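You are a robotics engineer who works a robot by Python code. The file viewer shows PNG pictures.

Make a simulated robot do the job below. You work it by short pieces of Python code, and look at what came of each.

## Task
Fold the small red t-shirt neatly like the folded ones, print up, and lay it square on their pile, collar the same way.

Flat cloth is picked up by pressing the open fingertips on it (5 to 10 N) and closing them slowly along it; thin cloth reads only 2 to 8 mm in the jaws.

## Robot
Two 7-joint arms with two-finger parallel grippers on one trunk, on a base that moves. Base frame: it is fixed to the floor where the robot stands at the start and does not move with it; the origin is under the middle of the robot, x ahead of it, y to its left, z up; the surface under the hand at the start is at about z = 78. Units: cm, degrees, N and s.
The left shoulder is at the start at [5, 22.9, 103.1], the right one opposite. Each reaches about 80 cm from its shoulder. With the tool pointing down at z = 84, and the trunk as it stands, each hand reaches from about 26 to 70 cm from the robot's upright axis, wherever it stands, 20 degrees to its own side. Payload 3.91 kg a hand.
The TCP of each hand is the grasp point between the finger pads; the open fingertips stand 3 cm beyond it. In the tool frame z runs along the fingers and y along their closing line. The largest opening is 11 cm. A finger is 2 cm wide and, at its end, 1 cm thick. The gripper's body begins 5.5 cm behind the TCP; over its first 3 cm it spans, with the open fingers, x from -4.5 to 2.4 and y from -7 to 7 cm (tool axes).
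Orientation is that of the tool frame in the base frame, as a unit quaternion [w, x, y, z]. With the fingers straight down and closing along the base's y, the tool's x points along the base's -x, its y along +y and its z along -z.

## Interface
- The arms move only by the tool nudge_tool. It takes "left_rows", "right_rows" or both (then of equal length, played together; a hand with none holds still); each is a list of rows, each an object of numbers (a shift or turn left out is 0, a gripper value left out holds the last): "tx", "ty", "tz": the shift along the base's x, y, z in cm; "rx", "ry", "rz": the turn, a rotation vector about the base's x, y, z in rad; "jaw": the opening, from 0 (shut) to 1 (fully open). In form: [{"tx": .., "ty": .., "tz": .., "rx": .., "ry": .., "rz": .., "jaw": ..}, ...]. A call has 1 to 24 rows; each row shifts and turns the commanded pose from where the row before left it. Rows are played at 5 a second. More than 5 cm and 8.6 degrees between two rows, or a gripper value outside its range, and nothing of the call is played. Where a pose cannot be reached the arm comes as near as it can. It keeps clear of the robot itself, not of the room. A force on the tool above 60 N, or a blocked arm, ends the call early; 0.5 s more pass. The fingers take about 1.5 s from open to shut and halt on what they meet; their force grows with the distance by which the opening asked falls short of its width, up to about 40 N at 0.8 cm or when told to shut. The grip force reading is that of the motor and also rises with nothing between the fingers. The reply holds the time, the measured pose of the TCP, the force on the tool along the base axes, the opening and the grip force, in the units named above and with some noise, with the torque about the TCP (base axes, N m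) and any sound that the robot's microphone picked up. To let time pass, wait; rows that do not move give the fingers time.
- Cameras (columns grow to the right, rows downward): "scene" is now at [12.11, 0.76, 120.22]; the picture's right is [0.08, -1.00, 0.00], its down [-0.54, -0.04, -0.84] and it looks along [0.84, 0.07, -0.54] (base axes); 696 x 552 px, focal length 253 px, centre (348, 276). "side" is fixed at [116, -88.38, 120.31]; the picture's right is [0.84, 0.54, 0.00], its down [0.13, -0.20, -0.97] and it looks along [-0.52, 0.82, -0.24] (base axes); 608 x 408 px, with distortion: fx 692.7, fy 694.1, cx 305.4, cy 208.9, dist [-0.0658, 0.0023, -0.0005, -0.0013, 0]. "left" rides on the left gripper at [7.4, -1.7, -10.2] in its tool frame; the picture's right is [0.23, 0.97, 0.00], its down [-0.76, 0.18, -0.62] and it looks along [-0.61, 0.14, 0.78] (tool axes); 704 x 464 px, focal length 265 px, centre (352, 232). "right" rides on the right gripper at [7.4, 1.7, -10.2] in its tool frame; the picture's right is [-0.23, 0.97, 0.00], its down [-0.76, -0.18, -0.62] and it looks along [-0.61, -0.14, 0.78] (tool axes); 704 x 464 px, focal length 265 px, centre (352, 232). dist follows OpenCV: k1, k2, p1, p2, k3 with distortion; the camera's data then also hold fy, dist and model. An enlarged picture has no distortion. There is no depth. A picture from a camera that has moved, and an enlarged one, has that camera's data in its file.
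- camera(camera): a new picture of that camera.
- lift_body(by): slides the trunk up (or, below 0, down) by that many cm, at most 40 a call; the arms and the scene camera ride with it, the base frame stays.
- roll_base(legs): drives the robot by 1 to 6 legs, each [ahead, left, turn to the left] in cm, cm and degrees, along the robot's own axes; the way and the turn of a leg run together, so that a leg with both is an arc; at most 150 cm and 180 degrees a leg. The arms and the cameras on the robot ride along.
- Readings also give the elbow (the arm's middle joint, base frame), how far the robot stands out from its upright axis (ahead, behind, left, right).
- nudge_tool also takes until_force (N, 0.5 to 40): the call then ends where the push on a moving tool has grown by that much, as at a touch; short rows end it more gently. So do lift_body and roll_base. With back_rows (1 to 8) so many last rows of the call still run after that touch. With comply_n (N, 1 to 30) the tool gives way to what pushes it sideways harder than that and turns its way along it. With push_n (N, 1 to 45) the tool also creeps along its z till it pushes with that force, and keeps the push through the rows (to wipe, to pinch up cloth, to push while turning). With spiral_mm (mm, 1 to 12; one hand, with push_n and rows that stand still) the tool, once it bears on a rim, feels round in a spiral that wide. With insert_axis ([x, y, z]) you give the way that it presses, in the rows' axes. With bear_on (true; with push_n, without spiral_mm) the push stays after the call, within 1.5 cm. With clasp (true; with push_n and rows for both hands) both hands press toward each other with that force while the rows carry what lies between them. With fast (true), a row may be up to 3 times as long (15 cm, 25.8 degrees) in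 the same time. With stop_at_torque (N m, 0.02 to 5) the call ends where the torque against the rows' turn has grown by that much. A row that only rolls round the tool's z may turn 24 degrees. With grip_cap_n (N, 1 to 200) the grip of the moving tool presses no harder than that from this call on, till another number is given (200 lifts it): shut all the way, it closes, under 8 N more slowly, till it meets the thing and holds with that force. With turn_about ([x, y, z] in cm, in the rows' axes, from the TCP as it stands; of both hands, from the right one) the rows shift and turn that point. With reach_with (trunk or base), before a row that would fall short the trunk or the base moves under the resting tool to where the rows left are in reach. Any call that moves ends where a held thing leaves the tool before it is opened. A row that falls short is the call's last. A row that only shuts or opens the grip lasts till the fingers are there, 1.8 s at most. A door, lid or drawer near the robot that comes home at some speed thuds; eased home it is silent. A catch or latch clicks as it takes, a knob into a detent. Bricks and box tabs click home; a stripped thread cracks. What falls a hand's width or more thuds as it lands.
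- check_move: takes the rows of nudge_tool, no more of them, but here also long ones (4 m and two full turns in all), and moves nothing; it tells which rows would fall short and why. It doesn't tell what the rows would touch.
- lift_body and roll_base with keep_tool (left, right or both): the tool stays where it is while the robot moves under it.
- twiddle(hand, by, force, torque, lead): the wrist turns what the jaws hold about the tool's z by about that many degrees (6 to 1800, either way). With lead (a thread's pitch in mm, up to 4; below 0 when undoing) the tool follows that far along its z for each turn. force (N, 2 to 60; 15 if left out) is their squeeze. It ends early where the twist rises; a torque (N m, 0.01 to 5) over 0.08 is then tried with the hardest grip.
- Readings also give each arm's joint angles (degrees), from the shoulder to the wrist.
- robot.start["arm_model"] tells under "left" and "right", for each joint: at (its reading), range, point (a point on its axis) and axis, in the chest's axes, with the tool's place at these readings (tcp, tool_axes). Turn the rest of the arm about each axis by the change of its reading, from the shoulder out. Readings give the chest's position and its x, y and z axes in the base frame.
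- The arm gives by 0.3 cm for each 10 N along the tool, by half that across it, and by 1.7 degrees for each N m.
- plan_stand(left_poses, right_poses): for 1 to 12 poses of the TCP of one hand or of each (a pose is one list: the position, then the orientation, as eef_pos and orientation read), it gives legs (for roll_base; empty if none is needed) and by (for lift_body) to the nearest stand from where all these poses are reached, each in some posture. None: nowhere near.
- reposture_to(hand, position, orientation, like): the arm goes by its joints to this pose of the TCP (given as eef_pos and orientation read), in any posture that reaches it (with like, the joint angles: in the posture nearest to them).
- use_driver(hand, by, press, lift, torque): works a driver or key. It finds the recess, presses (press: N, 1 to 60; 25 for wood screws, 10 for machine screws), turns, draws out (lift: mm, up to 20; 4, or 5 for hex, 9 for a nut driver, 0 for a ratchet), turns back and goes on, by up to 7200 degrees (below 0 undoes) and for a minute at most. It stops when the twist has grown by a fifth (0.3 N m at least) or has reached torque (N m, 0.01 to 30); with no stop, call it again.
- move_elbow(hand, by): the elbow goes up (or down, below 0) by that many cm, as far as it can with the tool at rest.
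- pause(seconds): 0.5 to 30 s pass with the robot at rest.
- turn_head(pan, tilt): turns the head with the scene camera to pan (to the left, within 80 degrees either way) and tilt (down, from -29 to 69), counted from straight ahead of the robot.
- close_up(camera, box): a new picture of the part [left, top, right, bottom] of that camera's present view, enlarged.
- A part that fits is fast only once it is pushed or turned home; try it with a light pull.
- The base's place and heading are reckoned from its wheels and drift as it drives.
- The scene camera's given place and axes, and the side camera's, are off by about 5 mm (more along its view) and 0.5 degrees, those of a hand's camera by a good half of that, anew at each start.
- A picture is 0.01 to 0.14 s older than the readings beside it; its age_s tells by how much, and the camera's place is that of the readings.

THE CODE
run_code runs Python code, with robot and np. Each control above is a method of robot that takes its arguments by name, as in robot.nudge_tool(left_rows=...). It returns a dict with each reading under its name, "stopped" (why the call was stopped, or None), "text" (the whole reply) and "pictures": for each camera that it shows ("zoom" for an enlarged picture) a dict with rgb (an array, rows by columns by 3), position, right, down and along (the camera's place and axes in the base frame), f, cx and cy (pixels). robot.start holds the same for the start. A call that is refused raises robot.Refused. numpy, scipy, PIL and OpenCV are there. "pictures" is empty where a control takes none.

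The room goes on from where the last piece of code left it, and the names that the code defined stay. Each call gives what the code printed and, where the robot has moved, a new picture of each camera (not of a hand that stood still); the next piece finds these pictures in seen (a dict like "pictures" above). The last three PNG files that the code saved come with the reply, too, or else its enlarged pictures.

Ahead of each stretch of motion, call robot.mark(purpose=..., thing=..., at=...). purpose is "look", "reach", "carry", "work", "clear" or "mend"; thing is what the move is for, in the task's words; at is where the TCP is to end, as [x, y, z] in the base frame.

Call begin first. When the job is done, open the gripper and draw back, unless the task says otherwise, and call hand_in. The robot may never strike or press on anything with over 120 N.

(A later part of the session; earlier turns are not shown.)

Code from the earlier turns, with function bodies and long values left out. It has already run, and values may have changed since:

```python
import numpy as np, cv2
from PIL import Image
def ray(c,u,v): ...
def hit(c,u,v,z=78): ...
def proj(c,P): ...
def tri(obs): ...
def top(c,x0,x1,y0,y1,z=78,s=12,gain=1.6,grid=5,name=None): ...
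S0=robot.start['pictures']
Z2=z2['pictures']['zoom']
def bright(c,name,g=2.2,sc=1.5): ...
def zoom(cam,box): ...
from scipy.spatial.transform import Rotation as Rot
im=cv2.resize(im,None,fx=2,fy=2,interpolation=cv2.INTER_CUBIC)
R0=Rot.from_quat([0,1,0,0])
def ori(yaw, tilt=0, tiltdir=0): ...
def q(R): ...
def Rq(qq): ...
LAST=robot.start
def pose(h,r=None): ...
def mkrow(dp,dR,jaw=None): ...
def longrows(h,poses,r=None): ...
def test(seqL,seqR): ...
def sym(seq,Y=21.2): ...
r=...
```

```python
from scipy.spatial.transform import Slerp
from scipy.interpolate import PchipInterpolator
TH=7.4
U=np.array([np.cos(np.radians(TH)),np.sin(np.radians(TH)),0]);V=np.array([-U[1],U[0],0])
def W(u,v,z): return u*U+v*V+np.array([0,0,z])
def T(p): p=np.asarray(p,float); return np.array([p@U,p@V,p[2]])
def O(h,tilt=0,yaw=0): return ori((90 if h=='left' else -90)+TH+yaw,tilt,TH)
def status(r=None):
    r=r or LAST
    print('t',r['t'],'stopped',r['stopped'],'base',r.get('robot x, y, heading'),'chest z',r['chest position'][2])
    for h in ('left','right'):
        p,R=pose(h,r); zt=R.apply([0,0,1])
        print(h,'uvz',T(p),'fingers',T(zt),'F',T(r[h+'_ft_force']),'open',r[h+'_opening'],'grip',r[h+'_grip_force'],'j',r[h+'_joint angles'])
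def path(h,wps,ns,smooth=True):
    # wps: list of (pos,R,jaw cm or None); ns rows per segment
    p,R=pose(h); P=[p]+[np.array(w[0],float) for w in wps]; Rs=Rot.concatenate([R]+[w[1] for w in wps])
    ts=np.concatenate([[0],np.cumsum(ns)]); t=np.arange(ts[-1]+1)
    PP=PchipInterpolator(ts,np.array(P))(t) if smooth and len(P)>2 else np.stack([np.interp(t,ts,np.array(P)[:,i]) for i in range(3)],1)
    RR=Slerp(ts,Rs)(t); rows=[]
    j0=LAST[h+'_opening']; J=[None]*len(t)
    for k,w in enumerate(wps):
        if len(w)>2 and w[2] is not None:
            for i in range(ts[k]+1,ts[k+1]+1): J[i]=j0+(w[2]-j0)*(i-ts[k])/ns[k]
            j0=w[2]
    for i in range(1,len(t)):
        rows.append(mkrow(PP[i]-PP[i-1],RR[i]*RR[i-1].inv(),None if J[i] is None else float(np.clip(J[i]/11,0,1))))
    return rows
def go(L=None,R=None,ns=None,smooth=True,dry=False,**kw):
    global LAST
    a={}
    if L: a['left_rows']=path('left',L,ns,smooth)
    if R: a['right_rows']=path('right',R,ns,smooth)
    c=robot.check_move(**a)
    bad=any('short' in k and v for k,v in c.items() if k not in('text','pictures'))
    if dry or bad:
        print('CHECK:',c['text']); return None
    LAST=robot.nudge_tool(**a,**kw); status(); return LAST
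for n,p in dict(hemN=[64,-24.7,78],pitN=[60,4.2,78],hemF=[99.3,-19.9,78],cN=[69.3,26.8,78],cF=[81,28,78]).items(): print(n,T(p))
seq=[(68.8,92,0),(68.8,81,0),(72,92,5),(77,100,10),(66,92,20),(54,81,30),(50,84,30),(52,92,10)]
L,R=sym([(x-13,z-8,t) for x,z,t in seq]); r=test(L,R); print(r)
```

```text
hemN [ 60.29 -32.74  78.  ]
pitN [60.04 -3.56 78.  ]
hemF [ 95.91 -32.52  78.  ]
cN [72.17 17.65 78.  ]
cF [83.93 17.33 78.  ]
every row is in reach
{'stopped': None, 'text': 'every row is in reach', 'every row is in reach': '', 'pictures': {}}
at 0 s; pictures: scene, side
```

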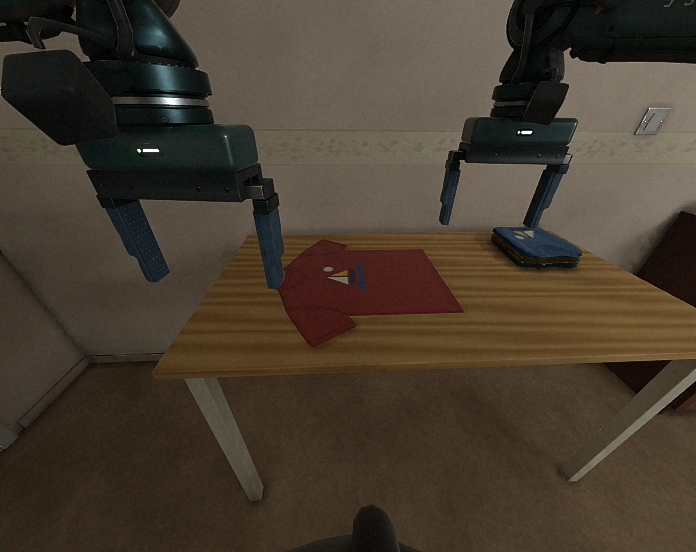

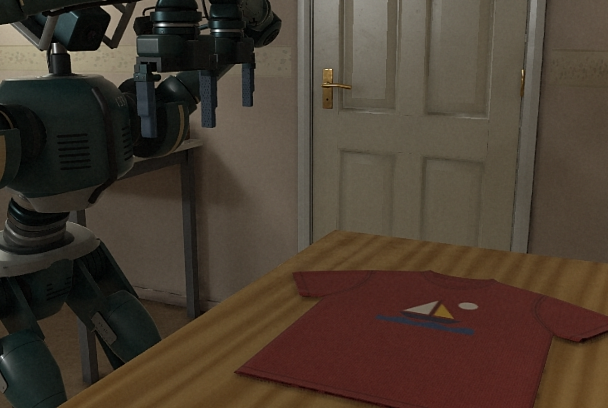

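```python
def roll_to(u,v,hd,**kw):
    global LAST
    x,y,h=LAST['robot x, y, heading']; d=W(u,v,0)[:2]-np.array([x,y]); dth=hd-h
    a=np.radians(h+dth/2); k=1 if abs(dth)<1e-3 else (np.radians(dth)/2)/np.sin(np.radians(dth)/2)
    leg=[float(k*(d[0]*np.cos(a)+d[1]*np.sin(a))),float(k*(-d[0]*np.sin(a)+d[1]*np.cos(a))),float(dth)]
    LAST=robot.roll_base(legs=[leg],**kw); print(leg,LAST['stopped'],LAST['robot x, y, heading']); return LAST
robot.mark(purpose='reach',thing='red t-shirt, near fold line',at=W(68.3,12.3,81).tolist())
roll_to(13,-9.1,TH)
LAST=robot.lift_body(by=8)
status()
SC1=robot.camera(camera='scene')['pictures']['scene']
go([(W(68.3,12.3,90),O('left'),4.5)],[(W(68.3,-30.6,90),O('right'),4.5)],[14])
```

```text
[13.522515634191386, -8.557779169850665, 7.300000000000001] None [13.73, -7.86, 6.8]
t 3.2 stopped None base [13.6, -7.35, 6.8] chest z 111.02
left uvz [ 44.28   5.65 117.83] fingers [-0.01 -0.   -1.  ] F [-0.14 -0.28 -0.4 ] open 11.02 grip 0.1 j [145.6, 41.3, -104.1, 110.6, -42.9, 98.4, -112.5]
right uvz [ 61.39 -26.24 118.26] fingers [ 0.01  0.   -1.  ] F [ 0.   0.  -0.1] open 11.02 grip 0.1 j [137.2, 25.1, -118.5, 72.8, -49.0, 98.2, -139.8]
t 6.5 stopped None base [13.59, -7.35, 6.8] chest z 111.14
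left uvz [68.27 12.27 90.1 ] fingers [ 0.  0. -1.] F [-0.26 -0.47 -0.2 ] open 4.49 grip 0.1 j [108.3, 30.3, -125.8, 75.6, -67.0, 69.8, -53.1]
right uvz [ 68.26 -30.66  90.03] fingers [-0.  0. -1.] F [-0.22 -0.17  0.1 ] open 4.56 grip 0.0 j [107.3, 29.2, -124.4, 74.3, -67.1, 70.5, -54.0]
at 6 s; pictures: scene, right, left, side
```

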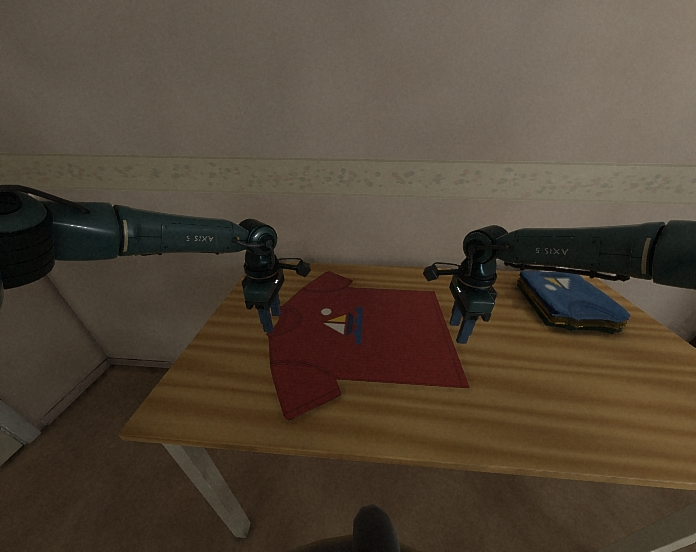

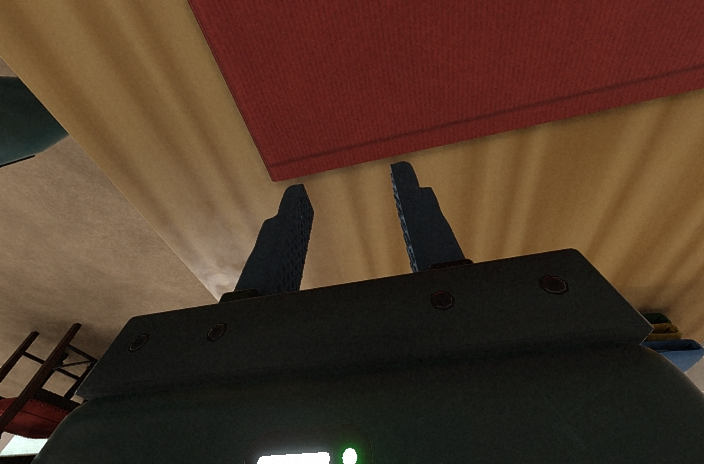

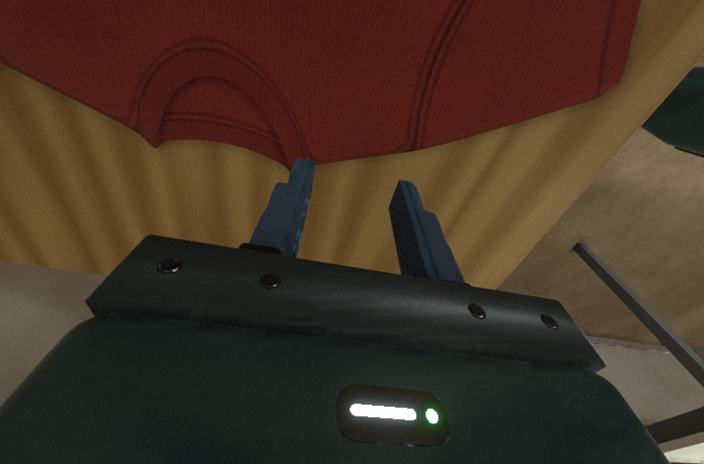

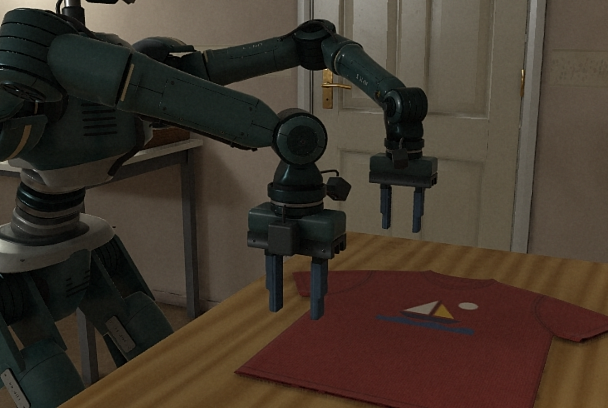

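```python
def topT(c,u0,u1,v0,v1,z=78.3,s=12,gain=1.6,grid=5,name=None,marks=()):
    c2=dict(c)
    for k in('position','right','down','along'): c2[k]=T(c[k])
    im=top(c2,u0,u1,v0,v1,z,s,gain,grid)
    for (u,v) in marks: cv2.drawMarker(im,(int((v1-v)*s),int((u1-u)*s)),(0,255,255),cv2.MARKER_CROSS,10,1)
    if name: Image.fromarray(im).save(name)
    return im
def hT(c,u,v,z=78.3): return T(hit(c,u,v,z))
S1=dict(seen)
a=topT(S1['left'],48,92,-2,22,s=18,grid=2,marks=[(68.3,12.3)])
b=topT(S1['right'],48,92,-40,-16,s=18,grid=2,marks=[(68.3,-30.6)])
Image.fromarray(np.hstack([a,b])).save('a.png')
Z3=zoom('scene',[250,260,490,430]);topT(Z3,42,110,-40,25,s=12,name='b.png')
Z4=zoom('scene',[510,255,640,350]);bright(Z4,'c.png',sc=2)
print(hT(S1['right'],272,181),hT(S1['right'],189,0),hT(S1['right'],703,87))
print(hT(S1['left'],157,148),hT(S1['left'],288,170),hT(S1['left'],412,151),hT(S1['left'],622,88))
```

```text
[ 60.25 -32.72  78.3 ] [ 60.31 -19.94  78.3 ] [ 94.11 -32.68  78.3 ]
[84.29 17.09 78.3 ] [73.28 16.5  78.3 ] [63.13 12.25 78.3 ] [49.83  4.11 78.3 ]
at 6 s; pictures: a.png, b.png, c.png
```

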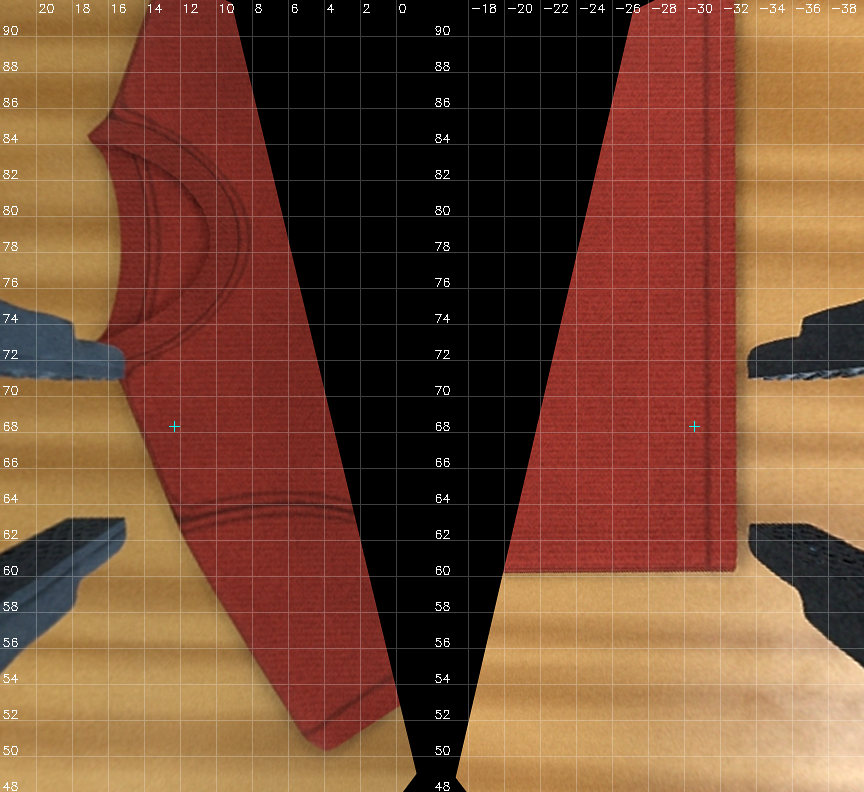

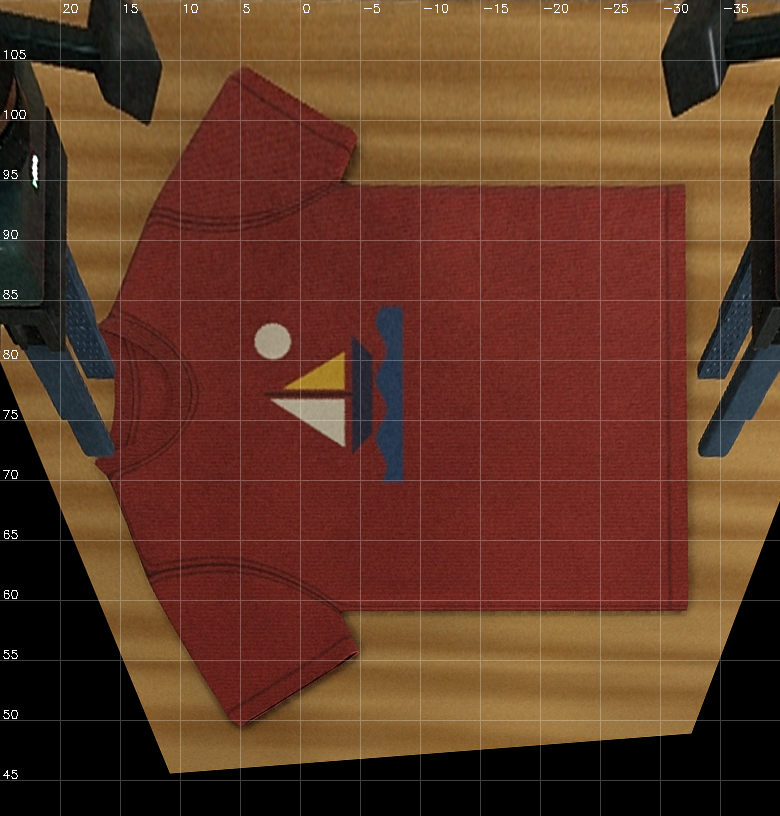

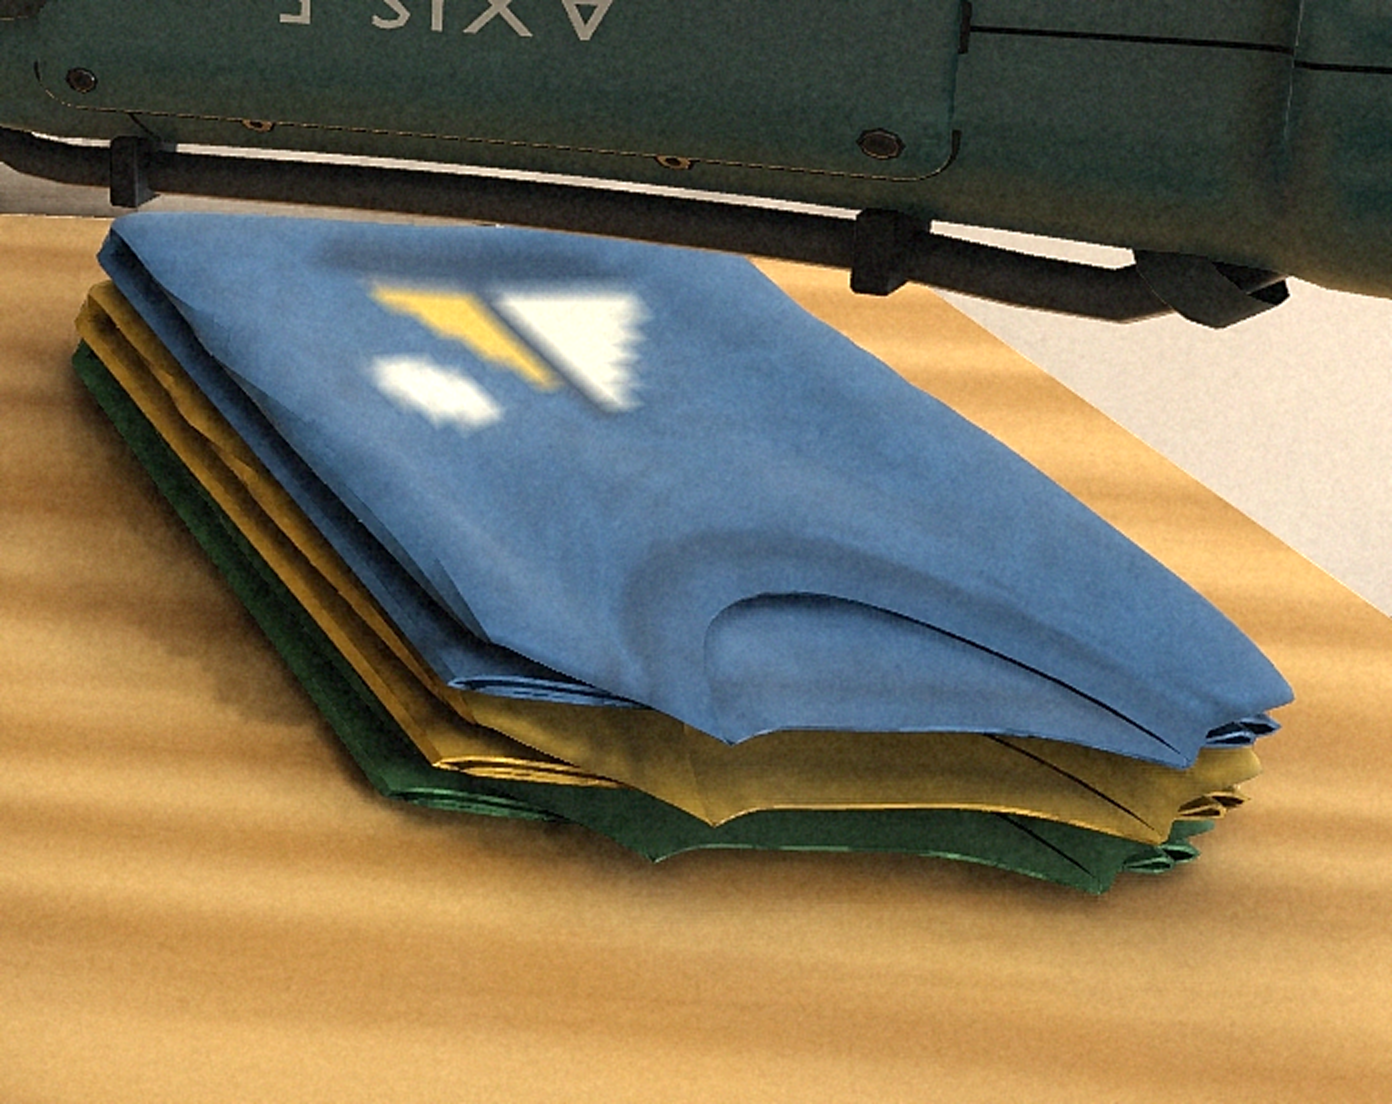

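```python
pts=dict(gNL=((470,805),(388,793)),gNR=((1152,798),(1198,853)),gFL=((150,505),(73,365)),gC1=((705,828),(654,862)),gC2=((1078,826),(1103,893)),
 bNL=((522,682),(447,684)),bNR=((1212,665),(1280,727)),bFL=((170,390),(98,260)),bC1=((765,702),(731,744)),bC2=((1145,693),(1188,767)),bS1=((555,640),(490,642)),bS2=((1220,637),(1294,698)),sun=((481,464),(436,390)),sail=((643,385),(640,293)))
for n,(a,b) in pts.items():
    X,e=tri([(Z2,a[0]/2,a[1]/2),(Z4,b[0]/2,b[1]/2)])
    print(n,T(X),np.round(e[0],2),' plane', hT(Z4,b[0]/2,b[1]/2,78.5 if n[0]=='g' else 82.5))
```

```text
gNL [ 83.18 -62.11  76.12] 0.04  plane [ 80.5 -59.7  78.5]
gNR [ 82.05 -81.7   76.5 ] 0.05  plane [ 79.81 -78.94  78.5 ]
gFL [103.63 -63.34  76.16] 0.01  plane [100.08 -60.89  78.5 ]
gC1 [ 79.7  -66.26  77.33] 0.04  plane [ 78.43 -64.98  78.5 ]
gC2 [ 79.68 -77.25  77.1 ] 0.06  plane [ 78.16 -75.44  78.5 ]
bNL [ 82.48 -61.43  80.61] 0.01  plane [ 80.19 -59.33  82.5 ]
bNR [ 82.12 -81.32  80.85] 0.06  plane [ 80.11 -78.86  82.5 ]
bFL [102.62 -62.    80.93] 0.0  plane [100.03 -60.22  82.5 ]
bC1 [ 79.93 -66.46  81.24] 0.04  plane [ 78.43 -64.95  82.5 ]
bC2 [ 79.85 -77.17  81.29] 0.02  plane [ 78.43 -75.43  82.5 ]
bS1 [ 83.08 -62.41  81.6 ] 0.01  plane [ 81.95 -61.38  82.5 ]
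bS2 [ 82.41 -81.44  81.59] 0.08  plane [ 81.26 -80.11  82.5 ]
sun [ 95.01 -67.85  81.5 ] 0.02  plane [ 93.51 -66.6   82.5 ]
sail [101.1  -77.37  81.44] 0.06  plane [ 99.36 -75.88  82.5 ]
at 6 s; pictures: none, as the robot has not moved
```

```python
def still(n,jaw=None): return [dict(tx=0.) if jaw is None else dict(jaw=jaw) for _ in range(n)]
robot.mark(purpose='reach',thing='red t-shirt, near fold line',at=W(68.6,11.9,81.2).tolist())
go([(W(68.6,11.9,82.2),O('left'))],[(W(68.3,-30.8,82.2),O('right'))],[5])
LAST=robot.nudge_tool(left_rows=still(5),right_rows=still(5),push_n=7); status(); print(LAST['text'])
```

```text
t 7.9 stopped None base [13.59, -7.35, 6.8] chest z 111.05
left uvz [68.61 11.96 82.14] fingers [ 0.  0. -1.] F [-0.15 -0.38 -0.2 ] open 4.49 grip 0.1 j [97.6, 28.5, -123.9, 71.3, -72.7, 64.1, -53.1]
right uvz [ 68.27 -30.79  82.15] fingers [ 0. -0. -1.] F [0.11 0.09 0.1 ] open 4.56 grip 0.1 j [98.7, 27.7, -125.9, 71.6, -71.0, 62.8, -53.3]
t 9.1 stopped None base [13.59, -7.35, 6.8] chest z 111.07
left uvz [68.61 11.91 81.56] fingers [ 0.01  0.   -1.  ] F [-0.74  0.5   6.9 ] open 4.49 grip 0.0 j [96.8, 28.3, -123.9, 70.7, -72.9, 63.4, -53.2]
right uvz [ 68.28 -30.8   81.33] fingers [ 0.01  0.   -1.  ] F [-1.44 -0.22  9.1 ] open 4.56 grip 0.0 j [97.5, 27.3, -125.9, 70.9, -71.4, 62.0, -53.4]
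t: 9.1
left_eef_pos: [66.5, 20.65, 81.56]
left_orientation: [-0.003, 0.751, -0.661, 0.001]
left_ft_force: [-0.8, 0.4, 6.9]
left_mean force: [-0.48, -0.05, 3.19]
left_torque: [0.03, 0.03, 0.0]
left_opening: 4.49
left_grip_force: 0.0
left_joint angles: [96.8, 28.3, -123.9, 70.7, -72.9, 63.4, -53.2]
left_elbow: [41.9, 32.3, 113.31]
right_eef_pos: [71.68, -21.75, 81.33]
right_orientation: [0.002, 0.661, 0.75, 0.003]
right_ft_force: [-1.4, -0.4, 9.1]
right_mean force: [0.05, -0.04, 2.02]
right_torque: [-0.07, 0.1, 0.01]
right_opening: 4.56
right_grip_force: 0.0
right_joint angles: [97.5, 27.3, -125.9, 70.9, -71.4, 62.0, -53.4]
right_elbow: [50.89, -38.9, 113.6]
left joints allow a turn about the tool's z of: [120.0, -230.0]
right joints allow a turn about the tool's z of: [230.0, -120.0]
trunk travel left (down, up): [-33.1, 17.2]
robot x, y, heading: [13.59, -7.35, 6.8]
stands out: [61.0, 30.0, 44.0, 43.0]
chest position: [13.46, -7.6, 111.07]
chest axes: [[0.9925, 0.1226, 0.0016], [-0.1226, 0.9925, -0.0001], [-0.0016, -0.0001, 1.0]]
head pan, tilt: [4.7, 32.9]
at 9 s; pictures: scene, right, left, side
```

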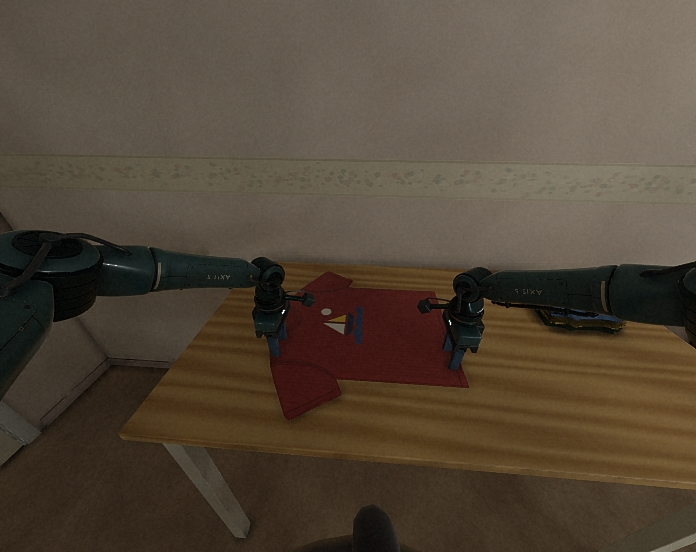

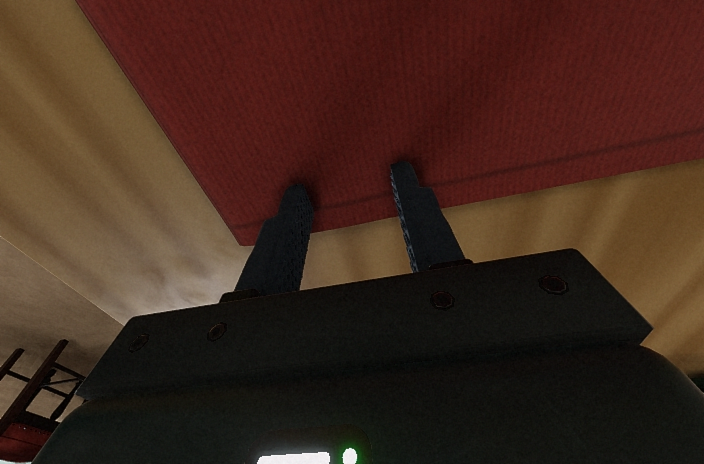

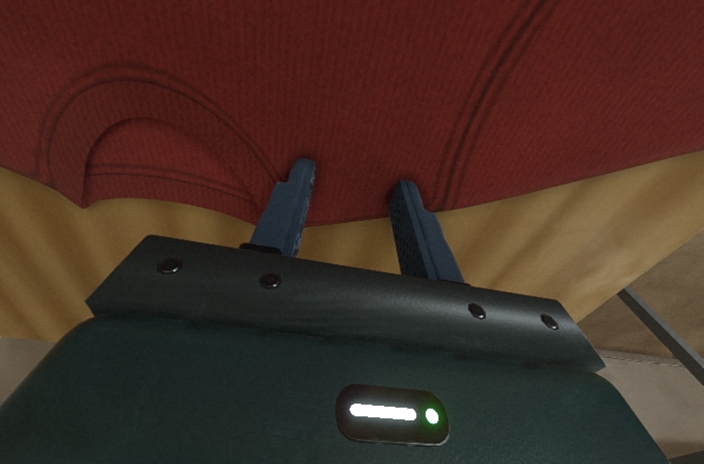

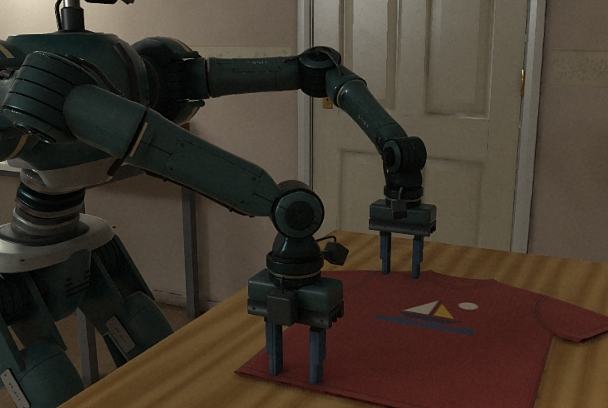

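```python
def closing(w,n): return [dict(jaw=float(max(0,w*(1-(i+1)/n))/11)) for i in range(n)]+[dict(jaw=0.)]*2
robot.mark(purpose='work',thing='red t-shirt, pinch the near fold line',at=W(68.6,11.9,81.5).tolist())
LAST=robot.nudge_tool(left_rows=closing(4.5,10),right_rows=closing(4.5,10),push_n=7); status()
ZA=zoom('side',[220,320,380,408]); bright(ZA,'a.png',g=2.2,sc=1.5)
ZB=zoom('left',[250,110,470,260]); bright(ZB,'b.png',g=2.2,sc=1.2)
ZC=zoom('right',[250,110,470,260]); bright(ZC,'c.png',g=2.2,sc=1.2)
```

```text
t 18.3 stopped None base [13.59, -7.35, 6.8] chest z 111.05
left uvz [68.67 11.85 81.57] fingers [ 0. -0. -1.] F [0.15 0.38 6.7 ] open 0.48 grip 10.7 j [96.6, 28.2, -123.7, 70.4, -72.8, 63.7, -53.4]
right uvz [ 68.36 -30.74  81.38] fingers [ 0.01 -0.   -1.  ] F [0.61 0.02 6.8 ] open 0.31 grip 40.3 j [97.6, 27.3, -125.9, 71.1, -71.9, 61.8, -53.3]
at 18 s; pictures: scene, right, left, side, a.png, b.png, c.png
```

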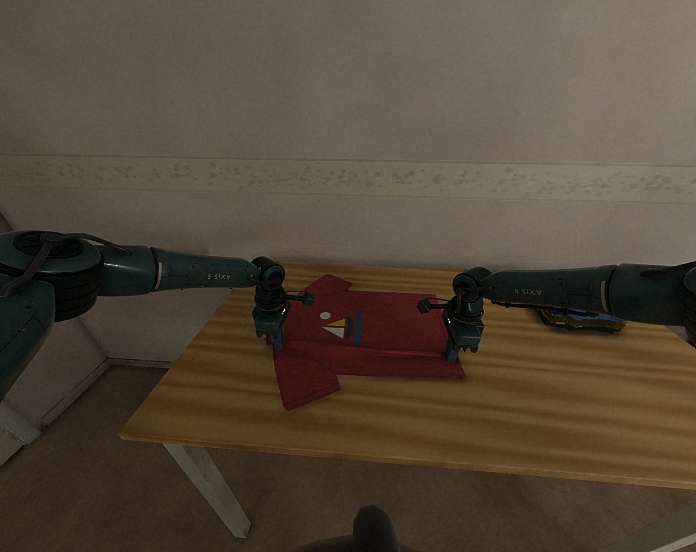

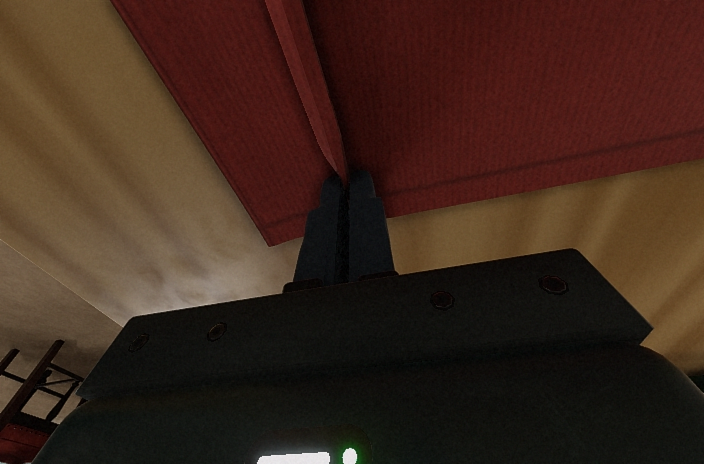

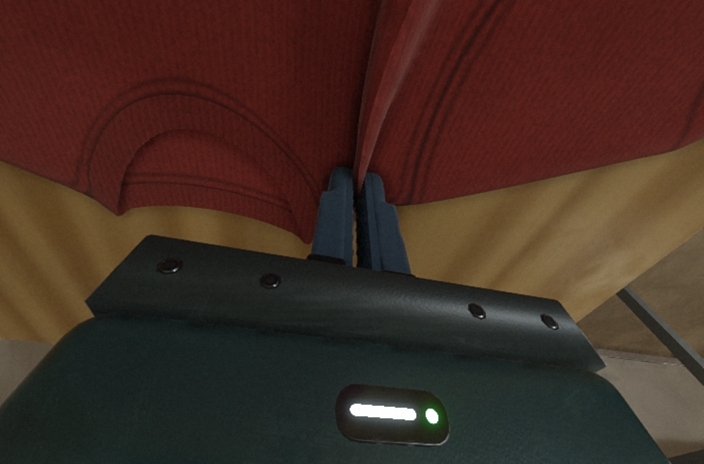

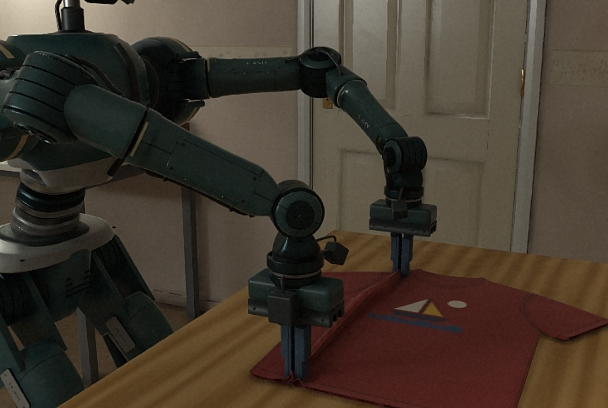

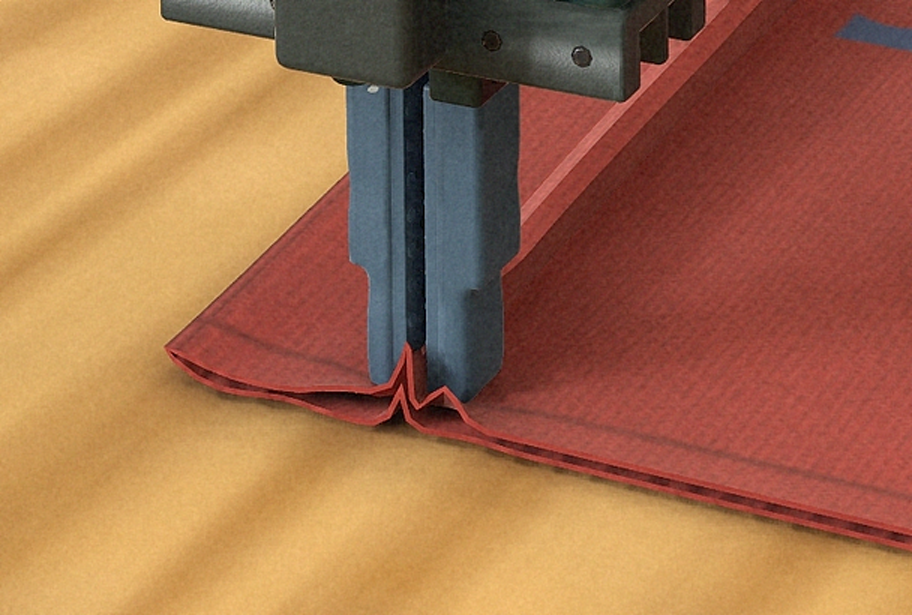

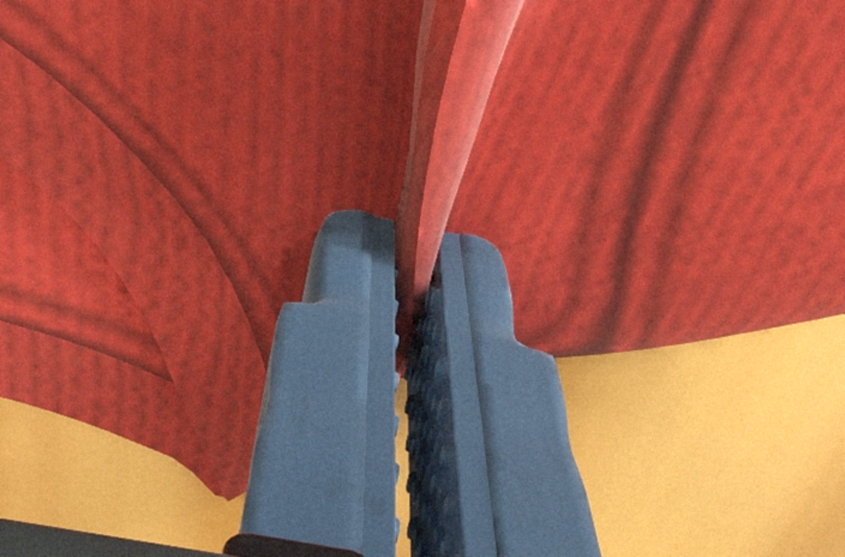

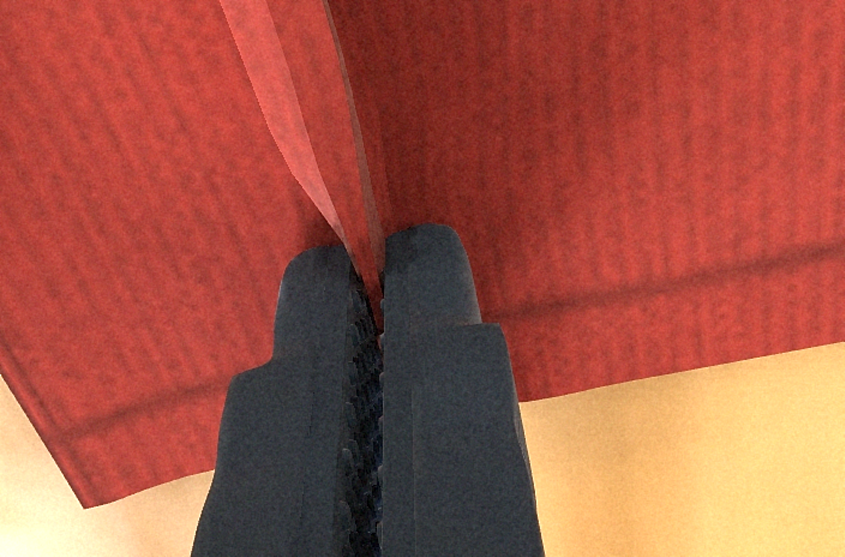

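```python
def hold(rows):
    for r in rows: r['jaw']=0.
    return rows
def goh(L,R,ns,**kw):
    global LAST
    a={}
    if L: a['left_rows']=hold(path('left',L,ns))
    if R: a['right_rows']=hold(path('right',R,ns))
    c=robot.check_move(**a)
    if 'every row is in reach' not in c['text']: print('CHECK',c['text']); return
    LAST=robot.nudge_tool(**a,**kw); status()
robot.mark(purpose='work',thing='red t-shirt, lift the near fold line',at=W(77,12.1,100.5).tolist())
goh([(W(71,12.1,89.5),O('left',3))],[(W(70.7,-30.9,89.3),O('right',3))],[8])
ZA=zoom('side',[200,220,440,400]); bright(ZA,'a.png',g=2.0,sc=1.5)
```

```text
t 20.4 stopped None base [13.59, -7.35, 6.8] chest z 111.08
left uvz [70.99 12.11 89.02] fingers [ 0.05 -0.   -1.  ] F [ 0.21 -0.73 -0.2 ] open 0.48 grip 9.1 j [103.1, 28.8, -120.5, 69.0, -71.3, 70.1, -55.5]
right uvz [ 70.63 -30.88  88.87] fingers [ 0.04  0.   -1.  ] F [-0.16  0.32 -0.1 ] open 0.31 grip 39.3 j [103.8, 27.7, -122.3, 68.8, -69.5, 69.3, -55.8]
at 20 s; pictures: scene, right, left, side, a.png
```

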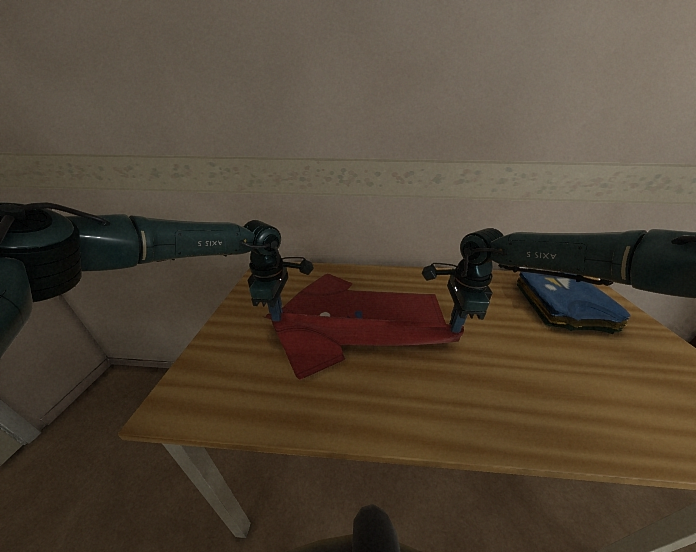

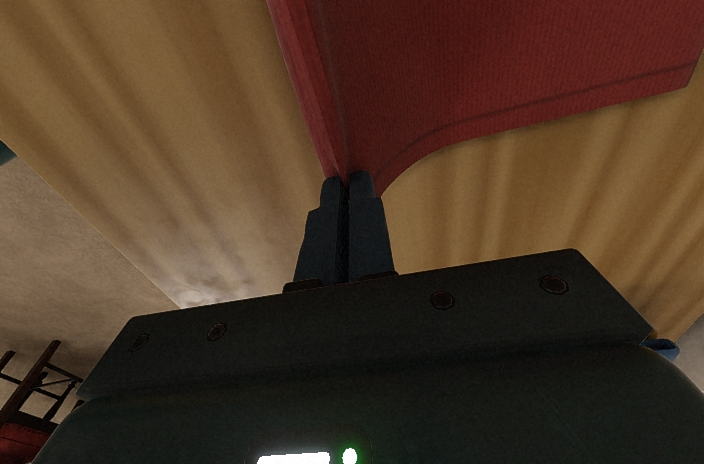

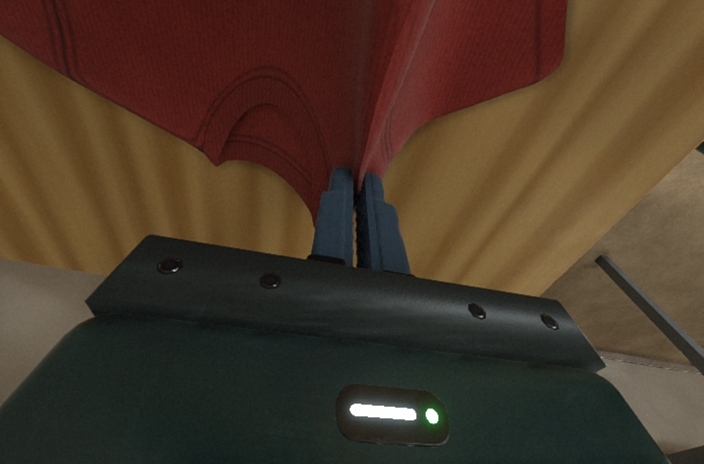

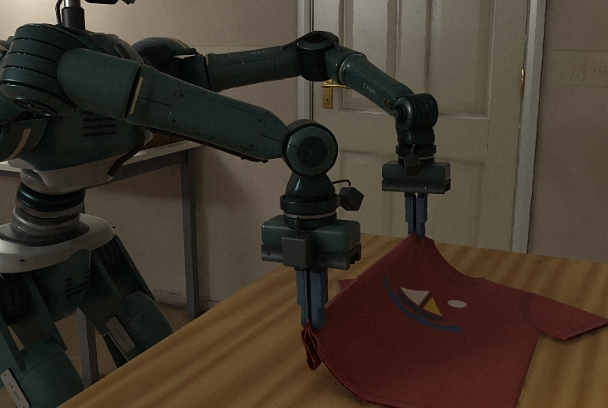

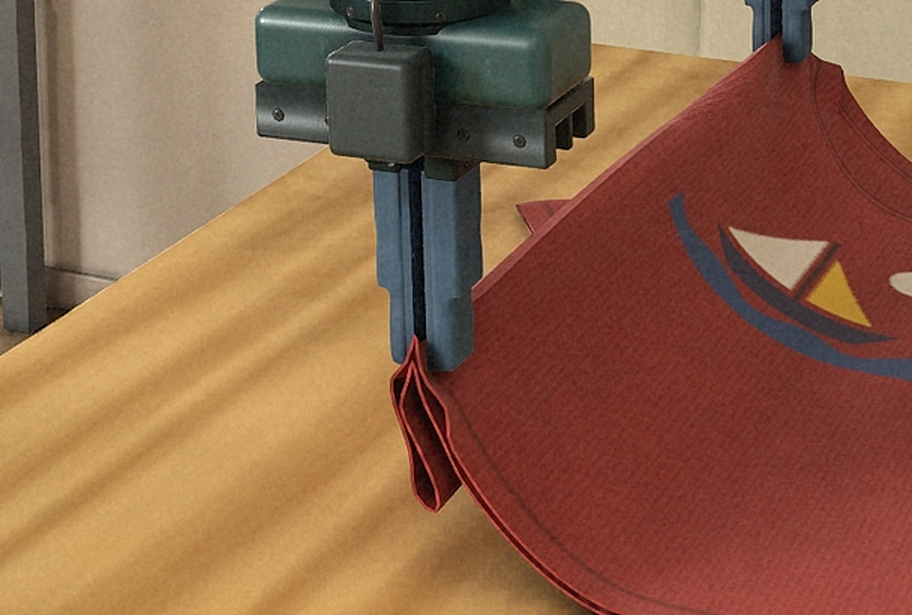

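```python
goh([(W(77,12.1,100.5),O('left',10))],[(W(76.7,-30.9,100.3),O('right',10))],[10])
ZA=zoom('side',[200,130,560,400]); bright(ZA,'a.png',g=2.0,sc=1.5)
ZB=zoom('scene',[250,240,490,400]); bright(ZB,'b.png',g=2.2,sc=1.5)
```

```text
t 23.2 stopped None base [13.59, -7.35, 6.8] chest z 111.13
left uvz [ 77.06  12.2  100.53] fingers [ 0.17 -0.   -0.98] F [-0.35 -1.16 -0.7 ] open 0.48 grip 9.8 j [108.7, 22.2, -115.0, 51.5, -69.8, 78.4, -64.0]
right uvz [ 76.7  -30.88 100.24] fingers [ 0.18  0.   -0.98] F [-0.41  0.76  0.1 ] open 0.31 grip 40.5 j [109.9, 21.4, -118.5, 52.6, -67.1, 76.2, -64.3]
at 24 s; pictures: scene, right, left, side, a.png, b.png
```

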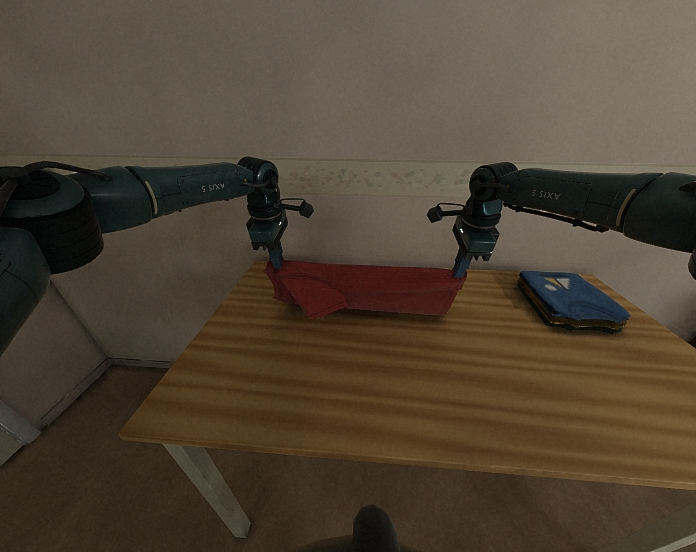

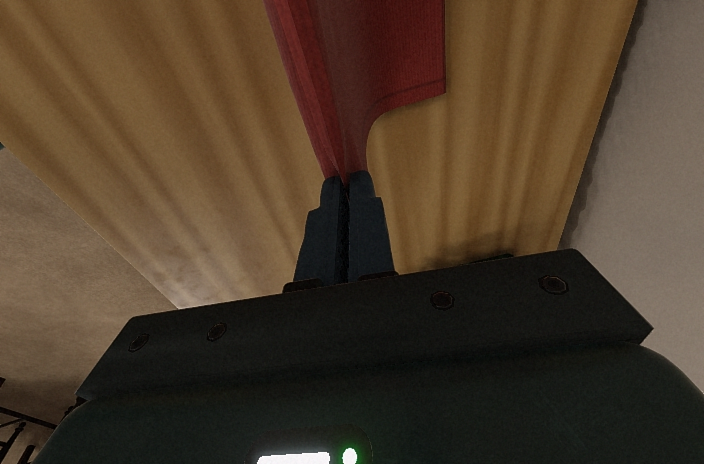

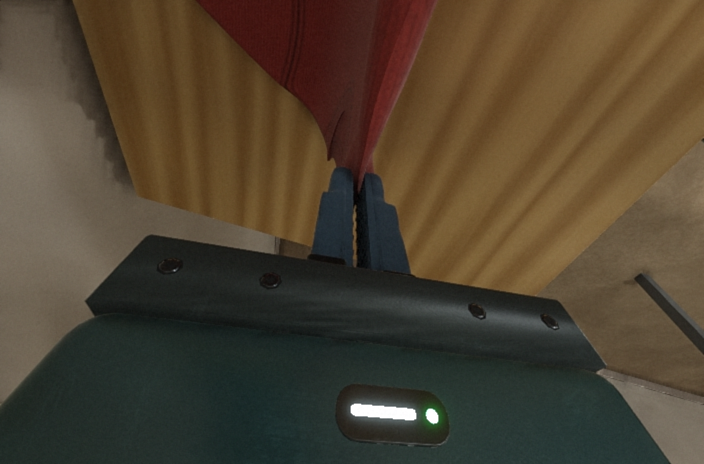

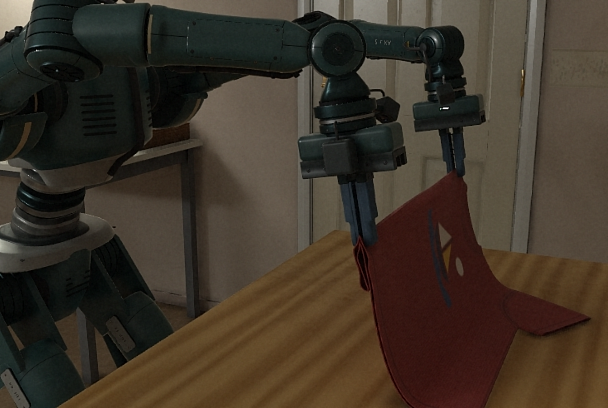

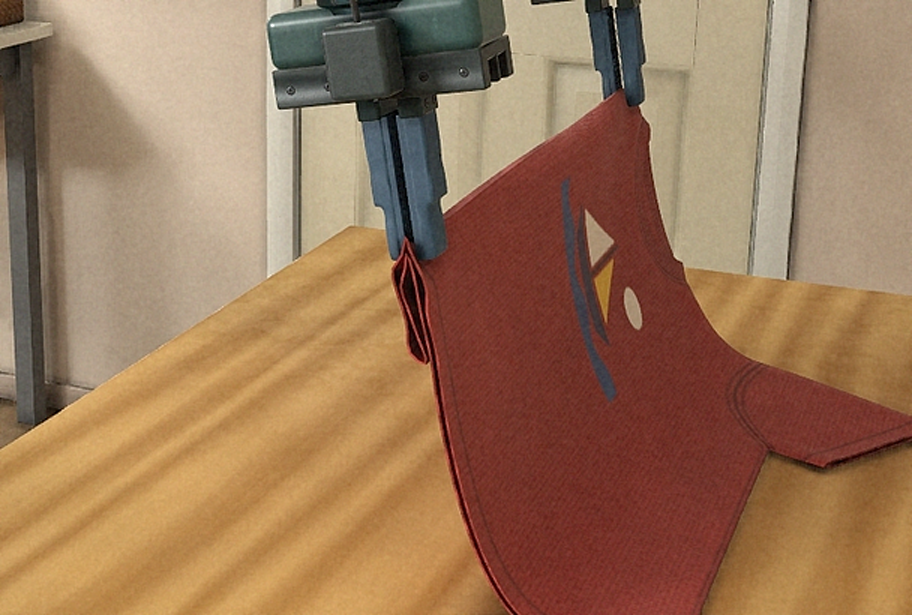

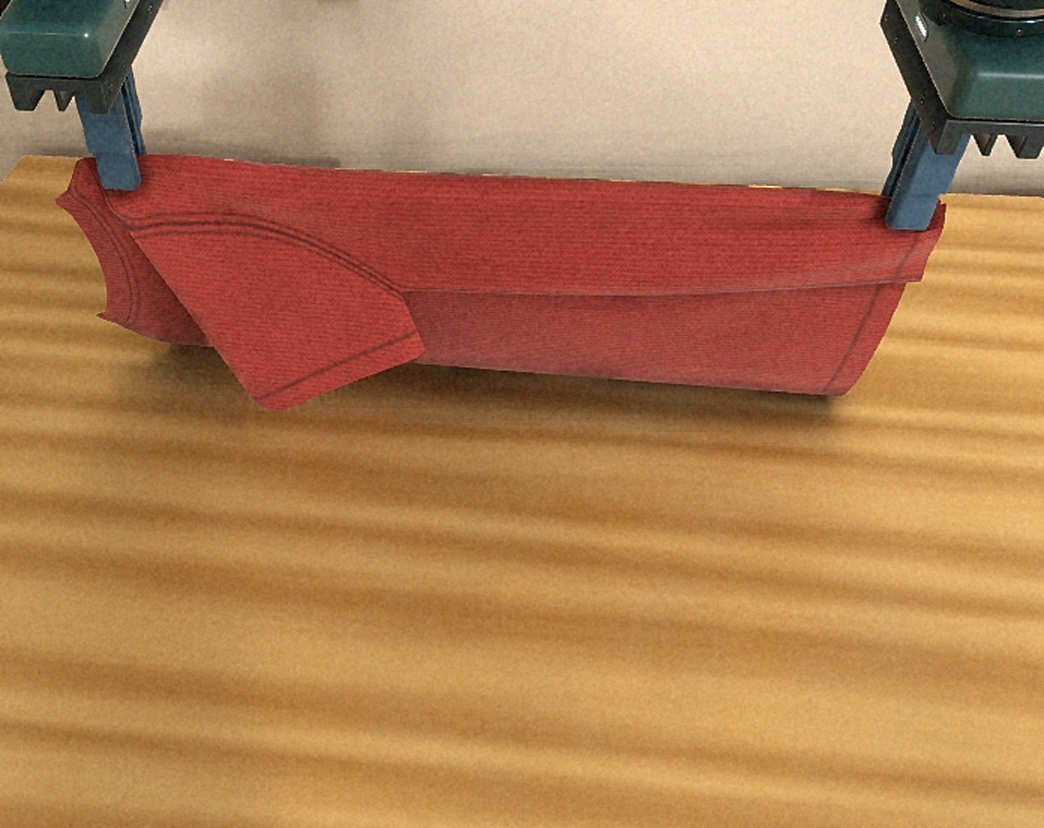

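```python
def tipT(h,u,v,z,tilt=0,yaw=0,jaw=None):
    R=O(h,tilt,yaw); return (W(u,v,z)-3*R.apply([0,0,1]),R,jaw)
def onplane(c,px,py,u):
    p,d=ray(c,px,py); p=T(p); d=T(d); return p+d*(u-p[0])/d[0]
for u in (75,77): print('sleeve tip',onplane(ZB,275/1.5,410/1.5,u))
robot.mark(purpose='work',thing='red t-shirt, lay the near side under',at=tipT('left',54.5,12.1,79.4,30)[0].tolist())
seq=[(72,93.6,14),(62.5,86.2,22)]
goh([tipT('left',u+.15,12.1,z+.1,t) for u,z,t in seq],[tipT('right',u-.15,-30.9,z-.1,t) for u,z,t in seq],[6,9])
ZA=zoom('side',[150,190,480,408]); bright(ZA,'a.png',g=2.0,sc=1.5)
ZB=zoom('scene',[240,260,500,420]); bright(ZB,'b.png',g=2.2,sc=1.5)
```

```text
sleeve tip [75.    4.74 81.21]
sleeve tip [77.    5.27 79.34]
t 27.1 stopped None base [13.59, -7.35, 6.8] chest z 111.13
left uvz [61.51 12.06 89.09] fingers [ 0.38  0.   -0.93] F [-0.   -0.81 -0.3 ] open 0.48 grip 9.6 j [110.2, 47.9, -123.6, 113.1, -107.0, 58.8, -19.1]
right uvz [ 61.18 -30.94  88.88] fingers [ 0.37  0.   -0.93] F [-0.32  0.65  0.2 ] open 0.31 grip 40.0 j [111.6, 46.8, -125.9, 112.9, -105.8, 57.0, -19.4]
at 27 s; pictures: scene, right, left, side, a.png, b.png
```

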